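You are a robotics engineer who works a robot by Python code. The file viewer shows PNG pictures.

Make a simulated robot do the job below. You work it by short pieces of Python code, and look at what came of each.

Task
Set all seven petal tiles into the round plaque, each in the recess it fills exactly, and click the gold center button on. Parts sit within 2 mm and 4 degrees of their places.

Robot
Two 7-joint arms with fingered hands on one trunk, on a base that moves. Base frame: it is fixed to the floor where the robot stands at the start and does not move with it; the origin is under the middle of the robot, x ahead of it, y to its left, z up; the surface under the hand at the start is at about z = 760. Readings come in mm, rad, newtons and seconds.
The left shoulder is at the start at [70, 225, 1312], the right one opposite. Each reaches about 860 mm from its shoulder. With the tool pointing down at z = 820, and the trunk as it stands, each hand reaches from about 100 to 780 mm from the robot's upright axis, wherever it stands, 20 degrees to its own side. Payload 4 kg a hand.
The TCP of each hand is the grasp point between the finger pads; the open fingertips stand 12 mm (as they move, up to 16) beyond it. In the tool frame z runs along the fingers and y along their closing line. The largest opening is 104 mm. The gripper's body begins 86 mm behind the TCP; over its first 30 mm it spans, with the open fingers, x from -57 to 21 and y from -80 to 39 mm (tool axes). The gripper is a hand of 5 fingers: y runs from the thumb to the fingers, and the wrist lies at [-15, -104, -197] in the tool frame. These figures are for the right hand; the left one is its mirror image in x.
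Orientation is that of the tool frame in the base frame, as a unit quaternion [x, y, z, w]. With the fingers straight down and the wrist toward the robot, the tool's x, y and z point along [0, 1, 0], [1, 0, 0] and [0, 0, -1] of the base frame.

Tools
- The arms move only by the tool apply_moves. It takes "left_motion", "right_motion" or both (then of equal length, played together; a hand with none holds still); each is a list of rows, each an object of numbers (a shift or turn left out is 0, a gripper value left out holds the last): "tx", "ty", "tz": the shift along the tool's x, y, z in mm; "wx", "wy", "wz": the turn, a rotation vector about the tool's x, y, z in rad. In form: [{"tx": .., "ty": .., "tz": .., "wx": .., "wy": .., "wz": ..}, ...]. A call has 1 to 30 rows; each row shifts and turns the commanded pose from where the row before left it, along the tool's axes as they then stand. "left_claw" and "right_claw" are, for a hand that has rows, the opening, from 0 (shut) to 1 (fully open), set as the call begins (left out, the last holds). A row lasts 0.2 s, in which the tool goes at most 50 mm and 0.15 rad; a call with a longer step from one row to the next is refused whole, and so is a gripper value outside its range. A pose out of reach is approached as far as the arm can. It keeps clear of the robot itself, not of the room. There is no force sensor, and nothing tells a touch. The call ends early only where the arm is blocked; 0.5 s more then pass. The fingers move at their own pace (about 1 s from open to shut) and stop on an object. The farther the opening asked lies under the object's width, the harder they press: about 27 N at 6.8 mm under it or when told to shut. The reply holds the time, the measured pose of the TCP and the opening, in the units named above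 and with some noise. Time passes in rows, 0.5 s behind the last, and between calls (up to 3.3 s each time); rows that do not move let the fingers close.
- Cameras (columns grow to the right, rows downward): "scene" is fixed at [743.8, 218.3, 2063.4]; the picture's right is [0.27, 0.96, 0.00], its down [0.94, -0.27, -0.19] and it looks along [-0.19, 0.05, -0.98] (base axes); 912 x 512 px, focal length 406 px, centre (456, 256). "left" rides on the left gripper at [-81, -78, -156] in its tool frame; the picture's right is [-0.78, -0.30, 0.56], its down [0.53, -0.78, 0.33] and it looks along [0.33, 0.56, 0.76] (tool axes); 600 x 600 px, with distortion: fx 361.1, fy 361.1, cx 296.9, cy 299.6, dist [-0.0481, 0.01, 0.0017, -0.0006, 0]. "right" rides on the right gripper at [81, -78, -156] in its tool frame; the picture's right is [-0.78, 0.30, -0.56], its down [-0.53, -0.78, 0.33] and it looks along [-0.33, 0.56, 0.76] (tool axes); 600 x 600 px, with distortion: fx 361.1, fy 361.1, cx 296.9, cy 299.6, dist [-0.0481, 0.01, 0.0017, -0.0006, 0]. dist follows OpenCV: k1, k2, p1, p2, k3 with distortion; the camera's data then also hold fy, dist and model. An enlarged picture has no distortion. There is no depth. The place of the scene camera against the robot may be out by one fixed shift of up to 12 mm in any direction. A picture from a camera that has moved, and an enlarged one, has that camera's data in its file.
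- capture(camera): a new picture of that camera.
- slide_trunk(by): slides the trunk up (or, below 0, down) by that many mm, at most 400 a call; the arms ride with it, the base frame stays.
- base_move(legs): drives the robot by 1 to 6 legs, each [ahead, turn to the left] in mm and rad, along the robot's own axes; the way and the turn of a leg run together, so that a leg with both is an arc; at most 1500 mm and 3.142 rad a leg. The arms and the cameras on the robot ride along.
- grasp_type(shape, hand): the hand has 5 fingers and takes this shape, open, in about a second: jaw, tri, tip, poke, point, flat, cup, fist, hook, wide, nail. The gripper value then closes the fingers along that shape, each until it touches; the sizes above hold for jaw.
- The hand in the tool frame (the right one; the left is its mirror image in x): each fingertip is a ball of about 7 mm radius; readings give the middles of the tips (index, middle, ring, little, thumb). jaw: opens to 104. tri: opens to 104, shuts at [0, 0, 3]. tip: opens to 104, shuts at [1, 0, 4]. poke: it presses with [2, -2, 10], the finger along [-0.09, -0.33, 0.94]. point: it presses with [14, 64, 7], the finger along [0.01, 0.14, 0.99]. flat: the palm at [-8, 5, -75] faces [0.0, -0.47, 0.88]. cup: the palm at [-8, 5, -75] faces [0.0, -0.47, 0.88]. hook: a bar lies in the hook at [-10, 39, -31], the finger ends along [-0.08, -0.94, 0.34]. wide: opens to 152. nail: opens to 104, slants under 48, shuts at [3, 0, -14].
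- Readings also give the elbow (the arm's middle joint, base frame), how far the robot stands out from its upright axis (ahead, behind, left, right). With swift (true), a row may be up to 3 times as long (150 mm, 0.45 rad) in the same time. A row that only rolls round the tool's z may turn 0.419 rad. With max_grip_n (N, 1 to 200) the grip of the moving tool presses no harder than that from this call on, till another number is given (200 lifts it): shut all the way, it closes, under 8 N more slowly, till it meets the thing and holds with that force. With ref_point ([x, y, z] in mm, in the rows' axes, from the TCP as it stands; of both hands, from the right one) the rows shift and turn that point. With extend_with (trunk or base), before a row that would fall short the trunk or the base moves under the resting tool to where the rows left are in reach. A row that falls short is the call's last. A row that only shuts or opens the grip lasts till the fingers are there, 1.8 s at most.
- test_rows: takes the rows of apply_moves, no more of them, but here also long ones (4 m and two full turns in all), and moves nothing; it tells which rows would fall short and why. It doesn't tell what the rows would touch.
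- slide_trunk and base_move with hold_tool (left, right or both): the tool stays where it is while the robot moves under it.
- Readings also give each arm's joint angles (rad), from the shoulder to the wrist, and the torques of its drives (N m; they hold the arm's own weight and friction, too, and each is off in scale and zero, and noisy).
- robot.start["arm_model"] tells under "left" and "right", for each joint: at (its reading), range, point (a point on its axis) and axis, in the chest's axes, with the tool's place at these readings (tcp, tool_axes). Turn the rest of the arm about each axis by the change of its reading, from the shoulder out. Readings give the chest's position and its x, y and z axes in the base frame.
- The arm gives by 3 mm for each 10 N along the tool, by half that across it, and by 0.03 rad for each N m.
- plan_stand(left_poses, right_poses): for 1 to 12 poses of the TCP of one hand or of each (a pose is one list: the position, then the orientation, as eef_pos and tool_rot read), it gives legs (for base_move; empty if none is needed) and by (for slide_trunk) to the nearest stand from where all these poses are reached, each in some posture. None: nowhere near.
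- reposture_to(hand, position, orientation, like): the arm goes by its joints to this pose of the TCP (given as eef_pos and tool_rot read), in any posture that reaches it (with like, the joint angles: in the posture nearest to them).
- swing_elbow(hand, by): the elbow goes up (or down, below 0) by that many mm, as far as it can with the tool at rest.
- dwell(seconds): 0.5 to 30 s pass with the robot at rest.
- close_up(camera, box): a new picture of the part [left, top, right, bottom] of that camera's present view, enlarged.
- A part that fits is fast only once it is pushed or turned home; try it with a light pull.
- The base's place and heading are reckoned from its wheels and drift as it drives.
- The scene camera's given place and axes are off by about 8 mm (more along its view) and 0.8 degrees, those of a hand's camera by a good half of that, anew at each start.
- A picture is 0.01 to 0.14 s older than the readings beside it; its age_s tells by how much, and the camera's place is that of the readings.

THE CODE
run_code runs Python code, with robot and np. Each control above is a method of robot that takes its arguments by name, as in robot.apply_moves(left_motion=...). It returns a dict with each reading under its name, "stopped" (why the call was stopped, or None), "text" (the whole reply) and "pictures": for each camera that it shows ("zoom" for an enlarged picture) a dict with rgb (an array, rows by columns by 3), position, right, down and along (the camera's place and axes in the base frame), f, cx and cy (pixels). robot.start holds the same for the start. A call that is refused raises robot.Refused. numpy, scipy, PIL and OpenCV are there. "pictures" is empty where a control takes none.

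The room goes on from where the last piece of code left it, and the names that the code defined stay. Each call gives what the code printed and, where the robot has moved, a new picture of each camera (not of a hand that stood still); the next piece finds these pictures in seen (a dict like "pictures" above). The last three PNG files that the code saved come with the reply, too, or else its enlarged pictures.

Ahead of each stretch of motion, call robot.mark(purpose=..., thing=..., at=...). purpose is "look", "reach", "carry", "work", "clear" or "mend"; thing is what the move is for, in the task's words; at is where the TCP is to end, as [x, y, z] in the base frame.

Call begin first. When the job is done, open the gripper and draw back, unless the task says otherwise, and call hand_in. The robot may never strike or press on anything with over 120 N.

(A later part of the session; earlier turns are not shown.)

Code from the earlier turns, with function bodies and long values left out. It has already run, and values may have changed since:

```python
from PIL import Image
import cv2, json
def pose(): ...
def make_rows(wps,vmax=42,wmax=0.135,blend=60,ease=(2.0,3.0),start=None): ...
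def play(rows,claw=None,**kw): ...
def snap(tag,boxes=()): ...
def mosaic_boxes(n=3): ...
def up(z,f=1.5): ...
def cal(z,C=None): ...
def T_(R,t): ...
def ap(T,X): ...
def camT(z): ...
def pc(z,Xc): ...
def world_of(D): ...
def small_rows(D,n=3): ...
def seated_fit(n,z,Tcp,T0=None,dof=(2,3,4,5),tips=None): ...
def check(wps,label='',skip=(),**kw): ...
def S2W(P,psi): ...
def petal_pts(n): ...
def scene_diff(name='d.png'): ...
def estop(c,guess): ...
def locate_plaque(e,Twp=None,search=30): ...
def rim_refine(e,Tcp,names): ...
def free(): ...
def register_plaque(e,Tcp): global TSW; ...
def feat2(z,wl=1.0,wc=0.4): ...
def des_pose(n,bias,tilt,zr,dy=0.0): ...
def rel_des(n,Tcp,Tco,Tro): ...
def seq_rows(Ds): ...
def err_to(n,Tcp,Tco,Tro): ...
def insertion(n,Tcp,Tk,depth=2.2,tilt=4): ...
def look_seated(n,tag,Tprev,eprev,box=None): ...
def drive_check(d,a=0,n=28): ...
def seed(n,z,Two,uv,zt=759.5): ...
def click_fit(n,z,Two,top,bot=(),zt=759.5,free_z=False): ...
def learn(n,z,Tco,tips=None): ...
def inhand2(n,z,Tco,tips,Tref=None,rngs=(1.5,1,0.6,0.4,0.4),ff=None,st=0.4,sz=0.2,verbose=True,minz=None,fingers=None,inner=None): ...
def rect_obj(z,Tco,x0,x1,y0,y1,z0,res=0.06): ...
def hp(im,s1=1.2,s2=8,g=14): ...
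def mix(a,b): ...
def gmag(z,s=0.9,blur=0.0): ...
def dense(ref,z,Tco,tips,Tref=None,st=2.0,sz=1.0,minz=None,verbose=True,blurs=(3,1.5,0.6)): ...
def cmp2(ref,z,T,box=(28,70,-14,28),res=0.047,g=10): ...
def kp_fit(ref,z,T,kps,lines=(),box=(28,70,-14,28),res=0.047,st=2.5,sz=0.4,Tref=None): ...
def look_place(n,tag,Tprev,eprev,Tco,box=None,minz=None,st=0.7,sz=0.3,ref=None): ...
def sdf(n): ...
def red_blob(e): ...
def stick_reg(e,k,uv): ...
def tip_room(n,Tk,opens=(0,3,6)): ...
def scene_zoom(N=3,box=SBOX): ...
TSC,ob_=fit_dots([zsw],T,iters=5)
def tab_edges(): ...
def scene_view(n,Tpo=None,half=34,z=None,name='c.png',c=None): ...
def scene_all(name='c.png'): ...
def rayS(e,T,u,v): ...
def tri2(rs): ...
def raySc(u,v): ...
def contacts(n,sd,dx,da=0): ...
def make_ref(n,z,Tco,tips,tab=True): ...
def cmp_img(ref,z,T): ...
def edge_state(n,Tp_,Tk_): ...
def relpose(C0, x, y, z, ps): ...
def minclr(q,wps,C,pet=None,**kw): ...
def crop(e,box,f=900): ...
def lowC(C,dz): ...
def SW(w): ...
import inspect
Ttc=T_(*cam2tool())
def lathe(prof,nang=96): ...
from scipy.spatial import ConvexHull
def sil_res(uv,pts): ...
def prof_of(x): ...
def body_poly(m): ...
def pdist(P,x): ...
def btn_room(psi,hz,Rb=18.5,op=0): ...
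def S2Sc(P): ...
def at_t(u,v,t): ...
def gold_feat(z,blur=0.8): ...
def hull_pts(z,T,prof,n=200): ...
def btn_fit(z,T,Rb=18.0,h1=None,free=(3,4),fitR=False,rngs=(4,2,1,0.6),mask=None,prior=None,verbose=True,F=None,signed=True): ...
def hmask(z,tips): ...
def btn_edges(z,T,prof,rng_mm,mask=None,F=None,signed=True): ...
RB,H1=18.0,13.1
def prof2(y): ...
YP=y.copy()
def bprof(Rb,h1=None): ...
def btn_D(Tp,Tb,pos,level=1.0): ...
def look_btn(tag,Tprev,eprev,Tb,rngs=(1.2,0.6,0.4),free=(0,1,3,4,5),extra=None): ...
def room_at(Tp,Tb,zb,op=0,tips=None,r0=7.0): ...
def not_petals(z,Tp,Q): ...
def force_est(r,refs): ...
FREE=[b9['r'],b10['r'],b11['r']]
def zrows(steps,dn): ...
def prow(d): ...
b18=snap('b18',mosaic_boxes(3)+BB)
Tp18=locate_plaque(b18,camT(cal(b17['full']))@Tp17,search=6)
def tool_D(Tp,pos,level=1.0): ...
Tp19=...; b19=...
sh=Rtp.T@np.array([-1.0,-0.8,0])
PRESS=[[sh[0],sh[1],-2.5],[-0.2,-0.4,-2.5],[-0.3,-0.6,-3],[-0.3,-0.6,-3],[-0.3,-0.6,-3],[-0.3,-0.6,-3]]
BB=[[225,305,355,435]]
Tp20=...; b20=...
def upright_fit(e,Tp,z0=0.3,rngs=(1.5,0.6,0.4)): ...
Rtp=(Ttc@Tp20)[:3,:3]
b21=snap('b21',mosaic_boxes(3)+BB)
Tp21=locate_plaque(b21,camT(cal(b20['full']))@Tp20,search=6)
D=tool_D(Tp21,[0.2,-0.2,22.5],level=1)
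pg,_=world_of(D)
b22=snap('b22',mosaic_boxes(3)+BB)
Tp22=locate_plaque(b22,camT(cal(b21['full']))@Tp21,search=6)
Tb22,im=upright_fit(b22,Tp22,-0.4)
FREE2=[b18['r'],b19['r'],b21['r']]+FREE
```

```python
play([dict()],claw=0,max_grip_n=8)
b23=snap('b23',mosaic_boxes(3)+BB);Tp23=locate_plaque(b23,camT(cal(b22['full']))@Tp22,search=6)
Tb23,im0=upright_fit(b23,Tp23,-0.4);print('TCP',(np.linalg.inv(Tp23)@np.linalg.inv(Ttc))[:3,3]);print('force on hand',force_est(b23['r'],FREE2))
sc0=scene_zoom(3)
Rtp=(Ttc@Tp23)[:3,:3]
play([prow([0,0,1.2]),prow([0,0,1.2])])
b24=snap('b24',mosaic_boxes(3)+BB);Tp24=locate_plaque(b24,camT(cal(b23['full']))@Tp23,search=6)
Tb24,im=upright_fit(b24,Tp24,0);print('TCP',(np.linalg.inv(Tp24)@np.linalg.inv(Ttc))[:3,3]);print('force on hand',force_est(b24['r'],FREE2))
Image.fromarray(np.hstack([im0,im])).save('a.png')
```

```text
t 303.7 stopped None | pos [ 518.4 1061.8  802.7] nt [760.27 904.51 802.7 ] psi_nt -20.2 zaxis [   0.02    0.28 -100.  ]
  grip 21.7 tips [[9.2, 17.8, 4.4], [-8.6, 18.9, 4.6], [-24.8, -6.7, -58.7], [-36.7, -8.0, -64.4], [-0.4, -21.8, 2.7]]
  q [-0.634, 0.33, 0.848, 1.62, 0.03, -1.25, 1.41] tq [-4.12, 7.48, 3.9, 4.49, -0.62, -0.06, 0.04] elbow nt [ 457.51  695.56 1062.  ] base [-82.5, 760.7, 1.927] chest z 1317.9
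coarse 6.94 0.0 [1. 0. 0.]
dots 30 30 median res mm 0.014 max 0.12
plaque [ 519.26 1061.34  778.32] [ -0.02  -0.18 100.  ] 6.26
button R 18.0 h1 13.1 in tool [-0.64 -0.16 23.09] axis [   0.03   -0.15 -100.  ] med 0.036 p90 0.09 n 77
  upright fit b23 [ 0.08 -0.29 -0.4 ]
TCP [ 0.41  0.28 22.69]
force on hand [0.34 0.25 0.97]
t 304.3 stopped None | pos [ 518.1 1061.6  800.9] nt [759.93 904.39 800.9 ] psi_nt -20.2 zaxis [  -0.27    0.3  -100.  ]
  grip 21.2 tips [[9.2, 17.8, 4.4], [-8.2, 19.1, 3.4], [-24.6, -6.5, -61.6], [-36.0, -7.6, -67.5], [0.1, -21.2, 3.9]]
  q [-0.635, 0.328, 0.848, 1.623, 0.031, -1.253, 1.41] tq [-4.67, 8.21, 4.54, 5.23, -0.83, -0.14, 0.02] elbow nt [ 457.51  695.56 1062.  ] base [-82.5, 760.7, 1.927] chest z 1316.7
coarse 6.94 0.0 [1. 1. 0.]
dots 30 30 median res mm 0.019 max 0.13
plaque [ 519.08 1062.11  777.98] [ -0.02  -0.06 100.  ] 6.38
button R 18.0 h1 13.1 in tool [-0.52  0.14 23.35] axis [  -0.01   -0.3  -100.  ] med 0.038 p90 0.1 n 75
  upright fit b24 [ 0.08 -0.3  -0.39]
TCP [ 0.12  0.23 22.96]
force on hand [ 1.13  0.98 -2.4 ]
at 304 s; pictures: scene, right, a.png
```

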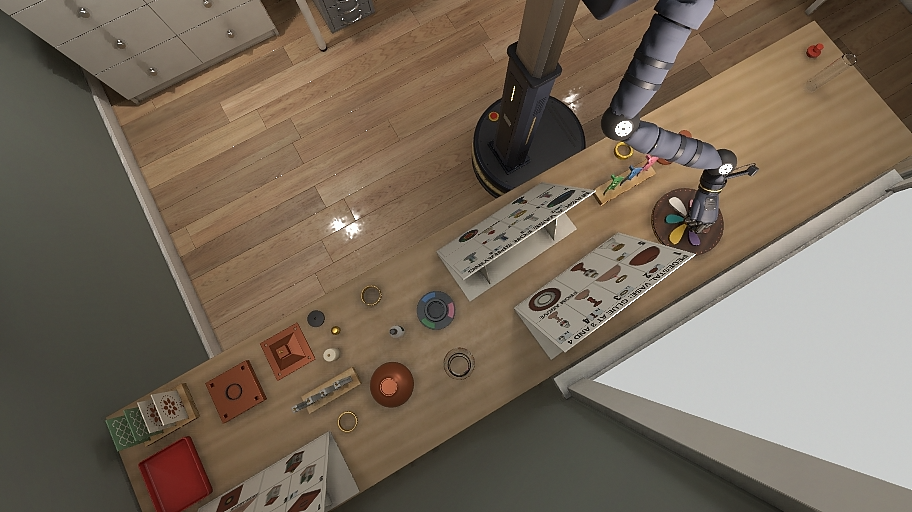

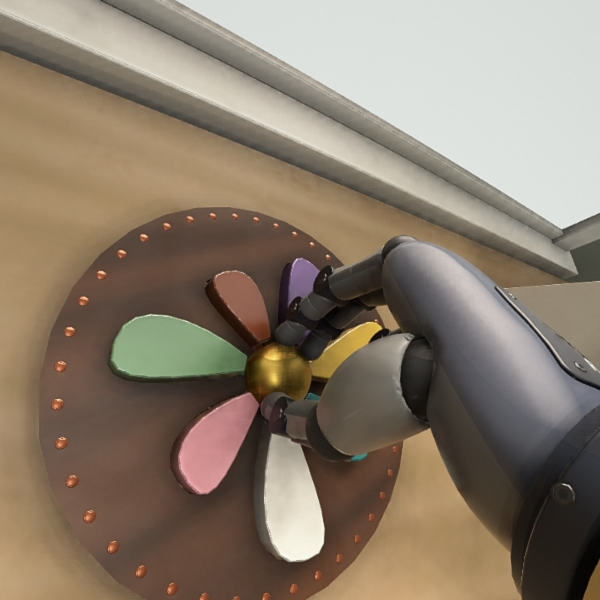

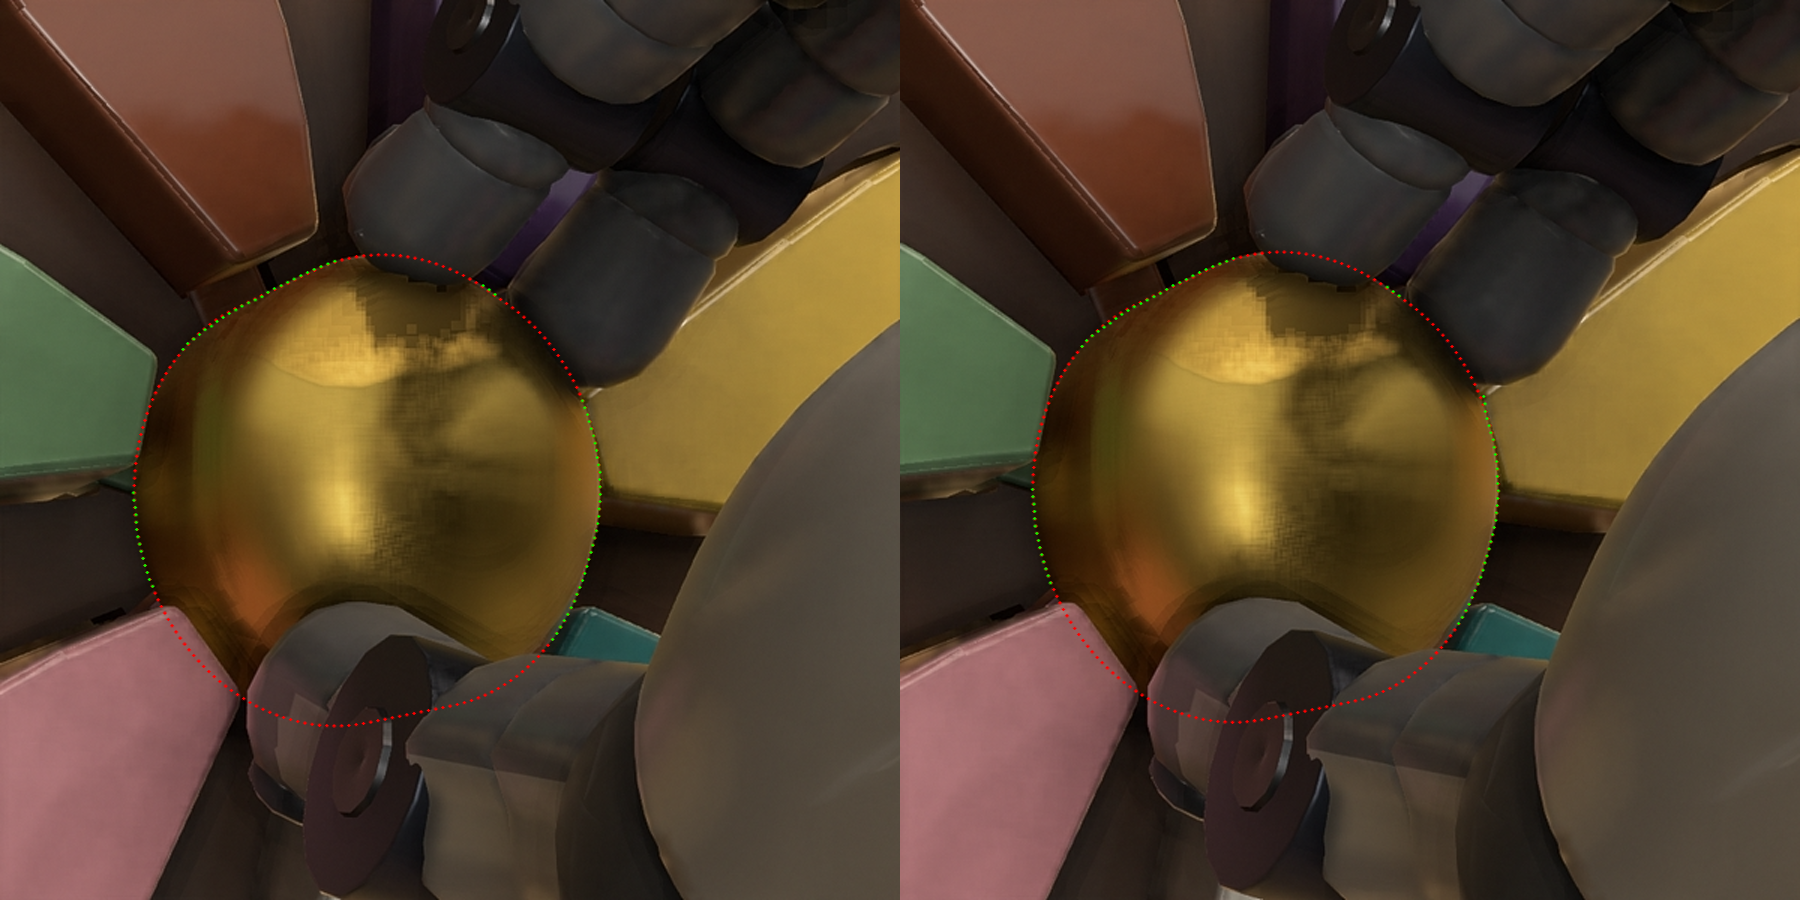

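```python
play([prow([0,0,1.3])])
b25=snap('b25',mosaic_boxes(3)+BB);Tp25=locate_plaque(b25,camT(cal(b24['full']))@Tp24,search=6)
Tb25,im=upright_fit(b25,Tp25,0);print('TCP',(np.linalg.inv(Tp25)@np.linalg.inv(Ttc))[:3,3]);print('force on hand',force_est(b25['r'],FREE2))
sc1=scene_zoom(3)
d=np.abs(sc1['rgb'].astype(int)-sc0['rgb']).max(2)
Image.fromarray(np.hstack([sc1['rgb'],np.uint8(np.clip(d*6,0,255))[...,None].repeat(3,2)])).save('c.png')
Image.fromarray(np.hstack([im,up(b25['z'][9])])).save('a.png')
```

```text
t 304.8 stopped None | pos [ 517.9 1061.6  801.2] nt [759.74 904.44 801.2 ] psi_nt -20.2 zaxis [  -0.42    0.16 -100.  ]
  grip 20.9 tips [[9.2, 17.8, 4.4], [-8.1, 19.2, 4.1], [-24.6, -6.5, -61.6], [-36.0, -7.6, -67.5], [-0.2, -20.9, 2.7]]
  q [-0.635, 0.328, 0.85, 1.625, 0.033, -1.255, 1.408] tq [-4.66, 9.48, 5.26, 5.97, -1.14, -0.07, 0.03] elbow nt [ 458.6   697.04 1063.4 ] base [-82.5, 760.7, 1.927] chest z 1316.7
coarse 7.11 0.0 [1. 0. 0.]
dots 30 30 median res mm 0.018 max 0.15
plaque [ 519.17 1062.17  777.86] [ -0.02  -0.05 100.  ] 6.37
button R 18.0 h1 13.1 in tool [-0.47  0.4  23.69] axis [  -0.03   -0.44 -100.  ] med 0.043 p90 0.11 n 74
  upright fit b25 [ 0.09 -0.3  -0.4 ]
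TCP [-0.1   0.24 23.29]
force on hand [ 1.03  1.07 -5.46]
at 305 s; pictures: scene, c.png, a.png
```

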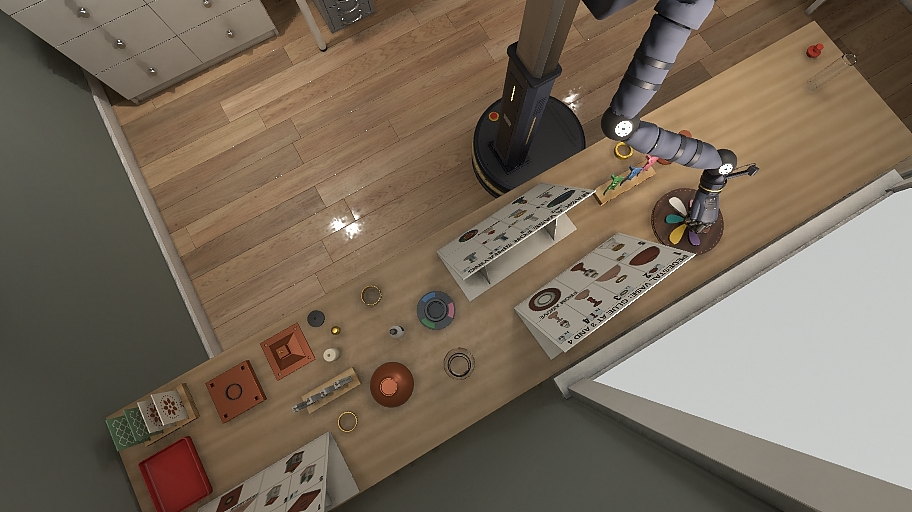

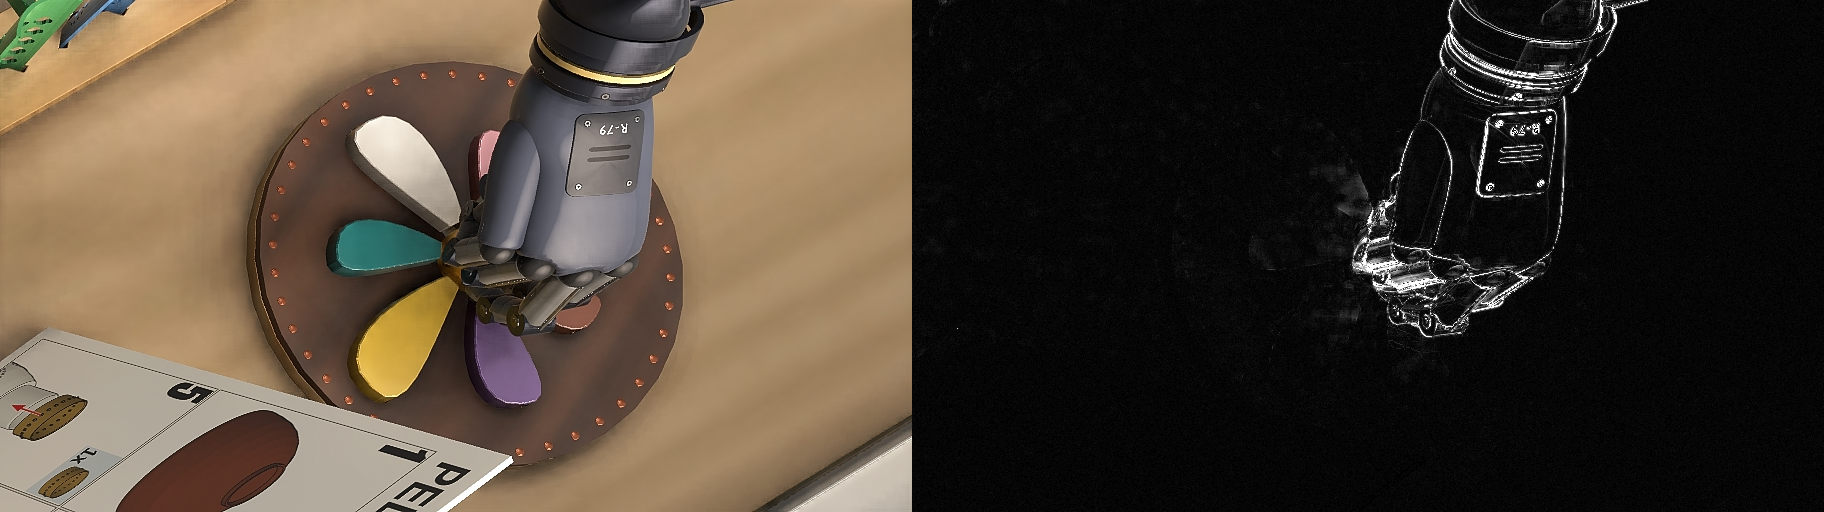

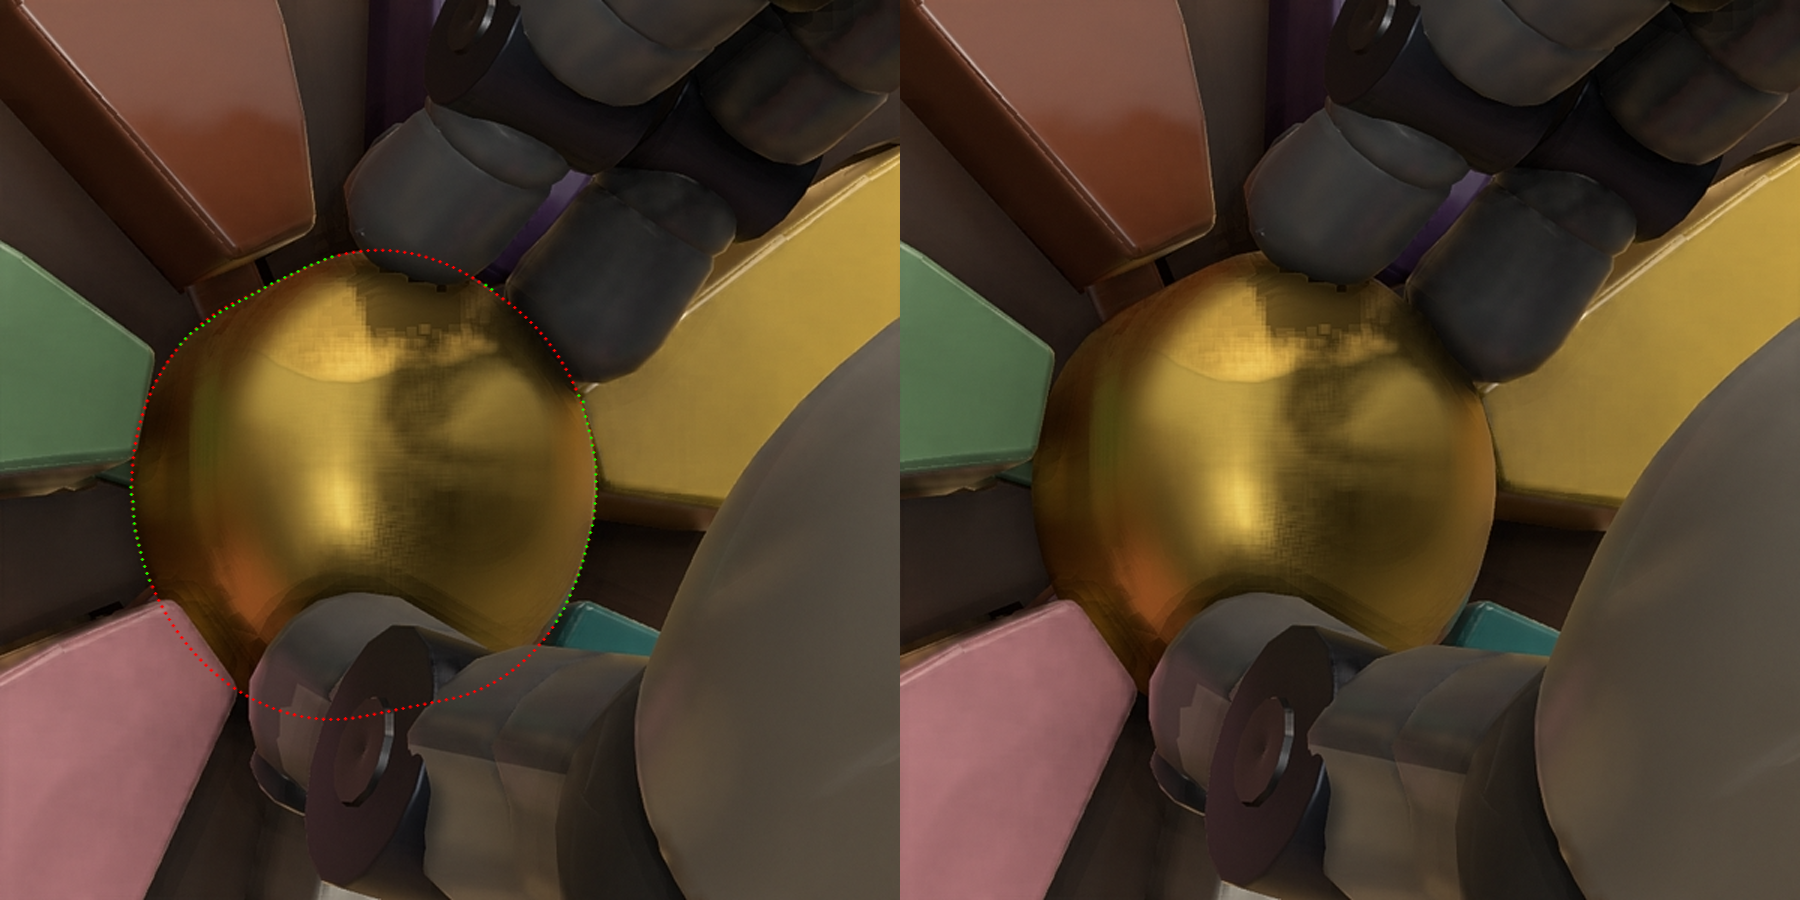

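```python
p,R=pose()
wret=[(p+[0,0,55],R),S2W([815,1000,885],-26),S2W([720,1090,910],-10)]
check(wret,'retreat')
robot.mark(purpose='clear',thing='gold center button',at=[float(v) for v in wret[-1][0]])
rows,ps=make_rows(wret,blend=[30,60],ease=(2.5,3))
play([dict()]+rows,claw=70/104,max_grip_n=200)
zf=scene_all()
fin=snap('fin',mosaic_boxes(3))
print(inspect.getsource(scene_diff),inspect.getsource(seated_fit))
```

```text
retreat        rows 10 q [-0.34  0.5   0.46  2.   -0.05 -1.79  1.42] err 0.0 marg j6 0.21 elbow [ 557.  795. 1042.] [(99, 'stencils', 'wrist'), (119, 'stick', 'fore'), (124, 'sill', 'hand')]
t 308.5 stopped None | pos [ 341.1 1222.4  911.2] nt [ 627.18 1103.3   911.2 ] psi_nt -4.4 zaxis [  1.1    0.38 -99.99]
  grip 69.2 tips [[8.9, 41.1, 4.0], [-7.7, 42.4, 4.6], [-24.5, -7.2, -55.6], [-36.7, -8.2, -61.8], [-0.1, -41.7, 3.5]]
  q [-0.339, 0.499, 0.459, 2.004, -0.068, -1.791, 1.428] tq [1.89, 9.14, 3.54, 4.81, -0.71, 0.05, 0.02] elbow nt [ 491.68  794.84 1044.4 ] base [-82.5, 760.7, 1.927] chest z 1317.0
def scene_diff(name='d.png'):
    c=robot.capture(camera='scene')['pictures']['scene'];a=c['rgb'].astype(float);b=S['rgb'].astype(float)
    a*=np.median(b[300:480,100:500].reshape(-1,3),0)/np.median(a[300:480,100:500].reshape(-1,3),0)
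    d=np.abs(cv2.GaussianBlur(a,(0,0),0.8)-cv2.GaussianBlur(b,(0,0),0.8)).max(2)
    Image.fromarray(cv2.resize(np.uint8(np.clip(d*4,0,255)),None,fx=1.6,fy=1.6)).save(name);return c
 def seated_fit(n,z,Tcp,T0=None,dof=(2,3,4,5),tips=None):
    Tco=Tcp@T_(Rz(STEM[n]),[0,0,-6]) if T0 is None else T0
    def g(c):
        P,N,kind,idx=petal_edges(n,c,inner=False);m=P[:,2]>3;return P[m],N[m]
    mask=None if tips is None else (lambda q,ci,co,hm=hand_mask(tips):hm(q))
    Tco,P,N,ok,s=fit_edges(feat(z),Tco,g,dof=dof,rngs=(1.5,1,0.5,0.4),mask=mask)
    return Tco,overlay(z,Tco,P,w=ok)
at 308 s; pictures: scene, right, c.png
```

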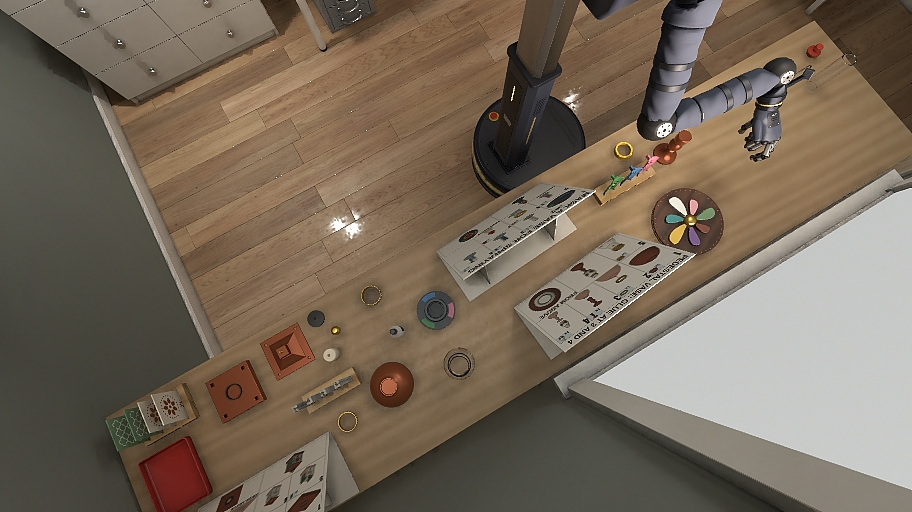

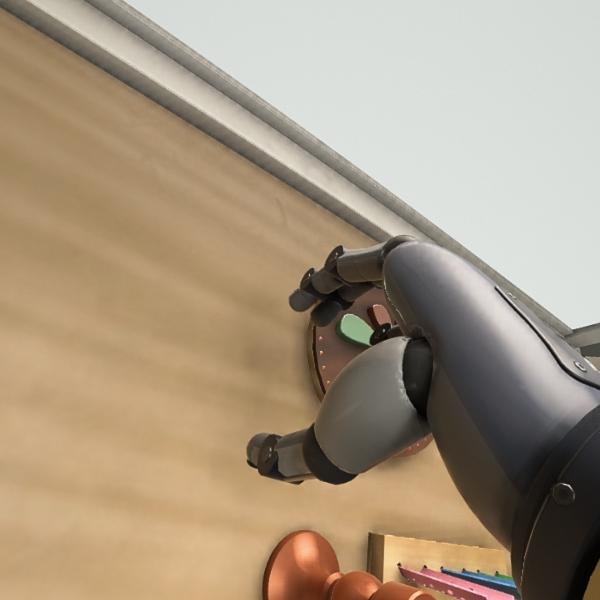

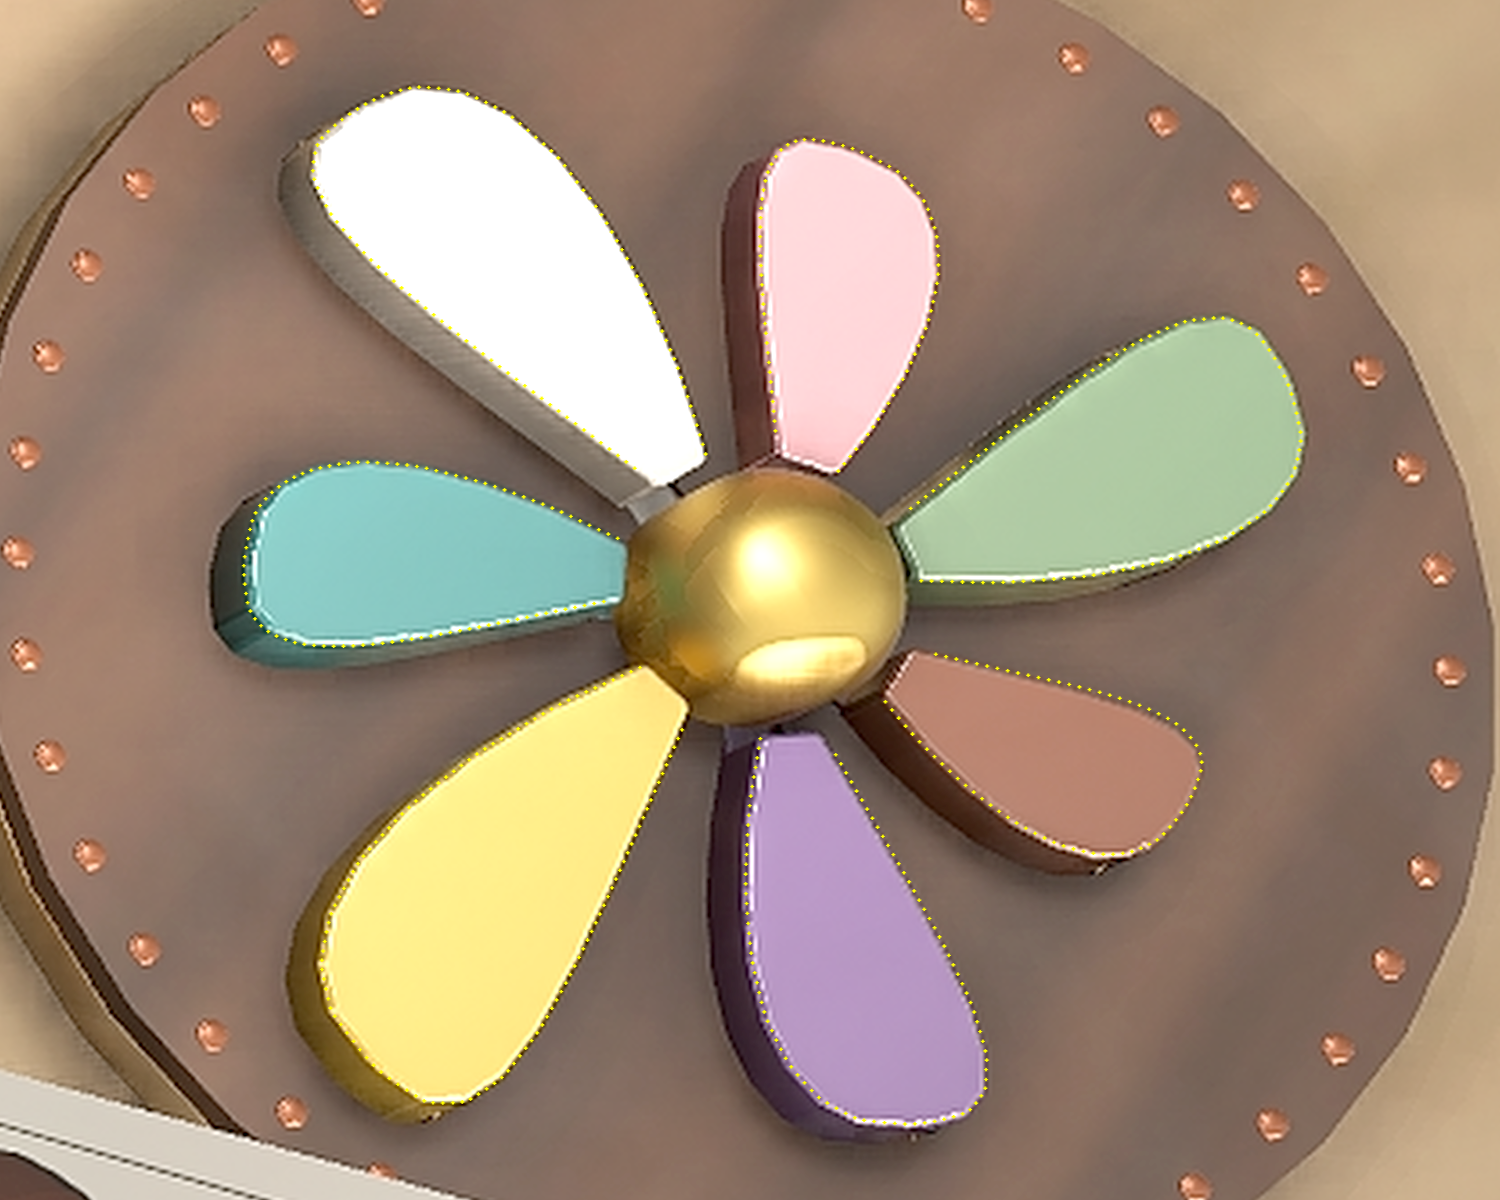

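```python
c=scene_diff('d.png')
Tsb=TSC@T_(np.eye(3),[0,0,0])
im=cv2.resize(zf['rgb'],None,fx=6,fy=6,interpolation=cv2.INTER_LANCZOS4)
uv=pc(zf,ap(Tsb,lathe(prof2(YP),64)));H=ConvexHull(uv)
for a in uv[H.vertices]: cv2.circle(im,(int((a[0]+.5)*6),int((a[1]+.5)*6)),2,(255,0,0),-1)
cx,cy=((uv.mean(0)+.5)*6).astype(int);Image.fromarray(im[cy-400:cy+400,cx-400:cx+400]).save('a.png')
```

```text
at 308 s; pictures: d.png, a.png
```

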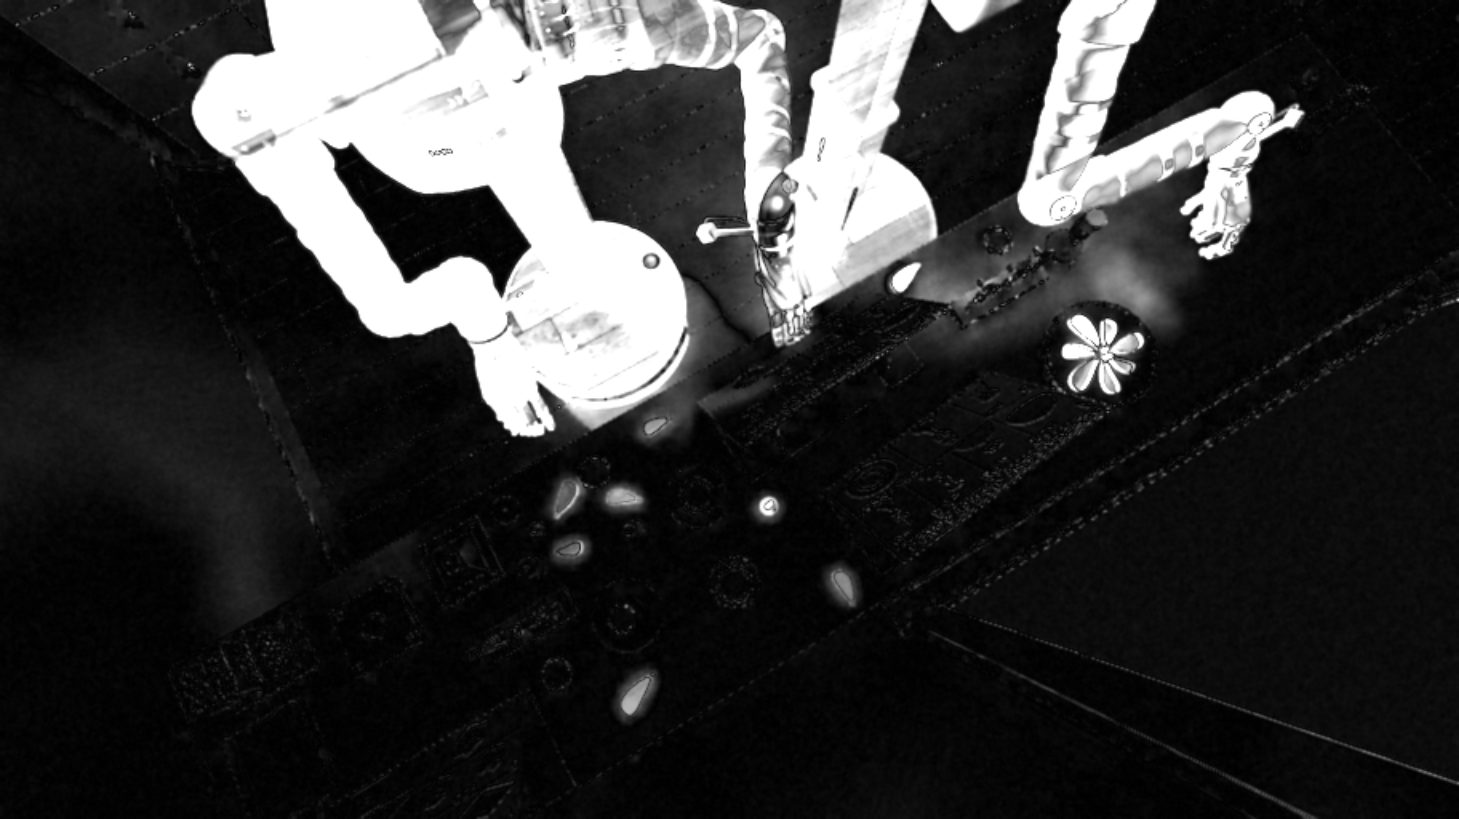

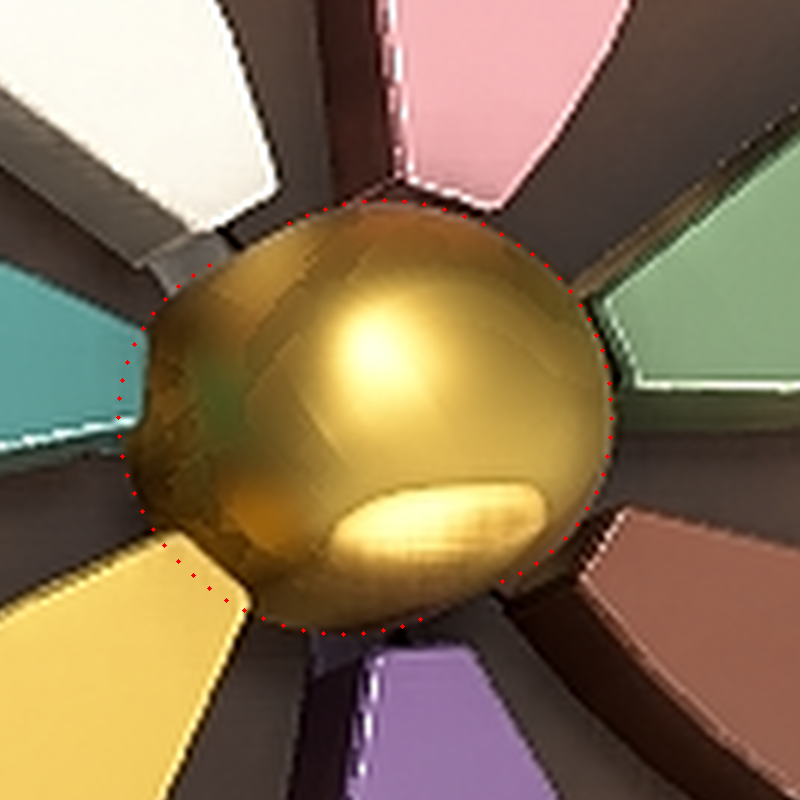

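Request:
hand_in()

```text
Handed in.
```

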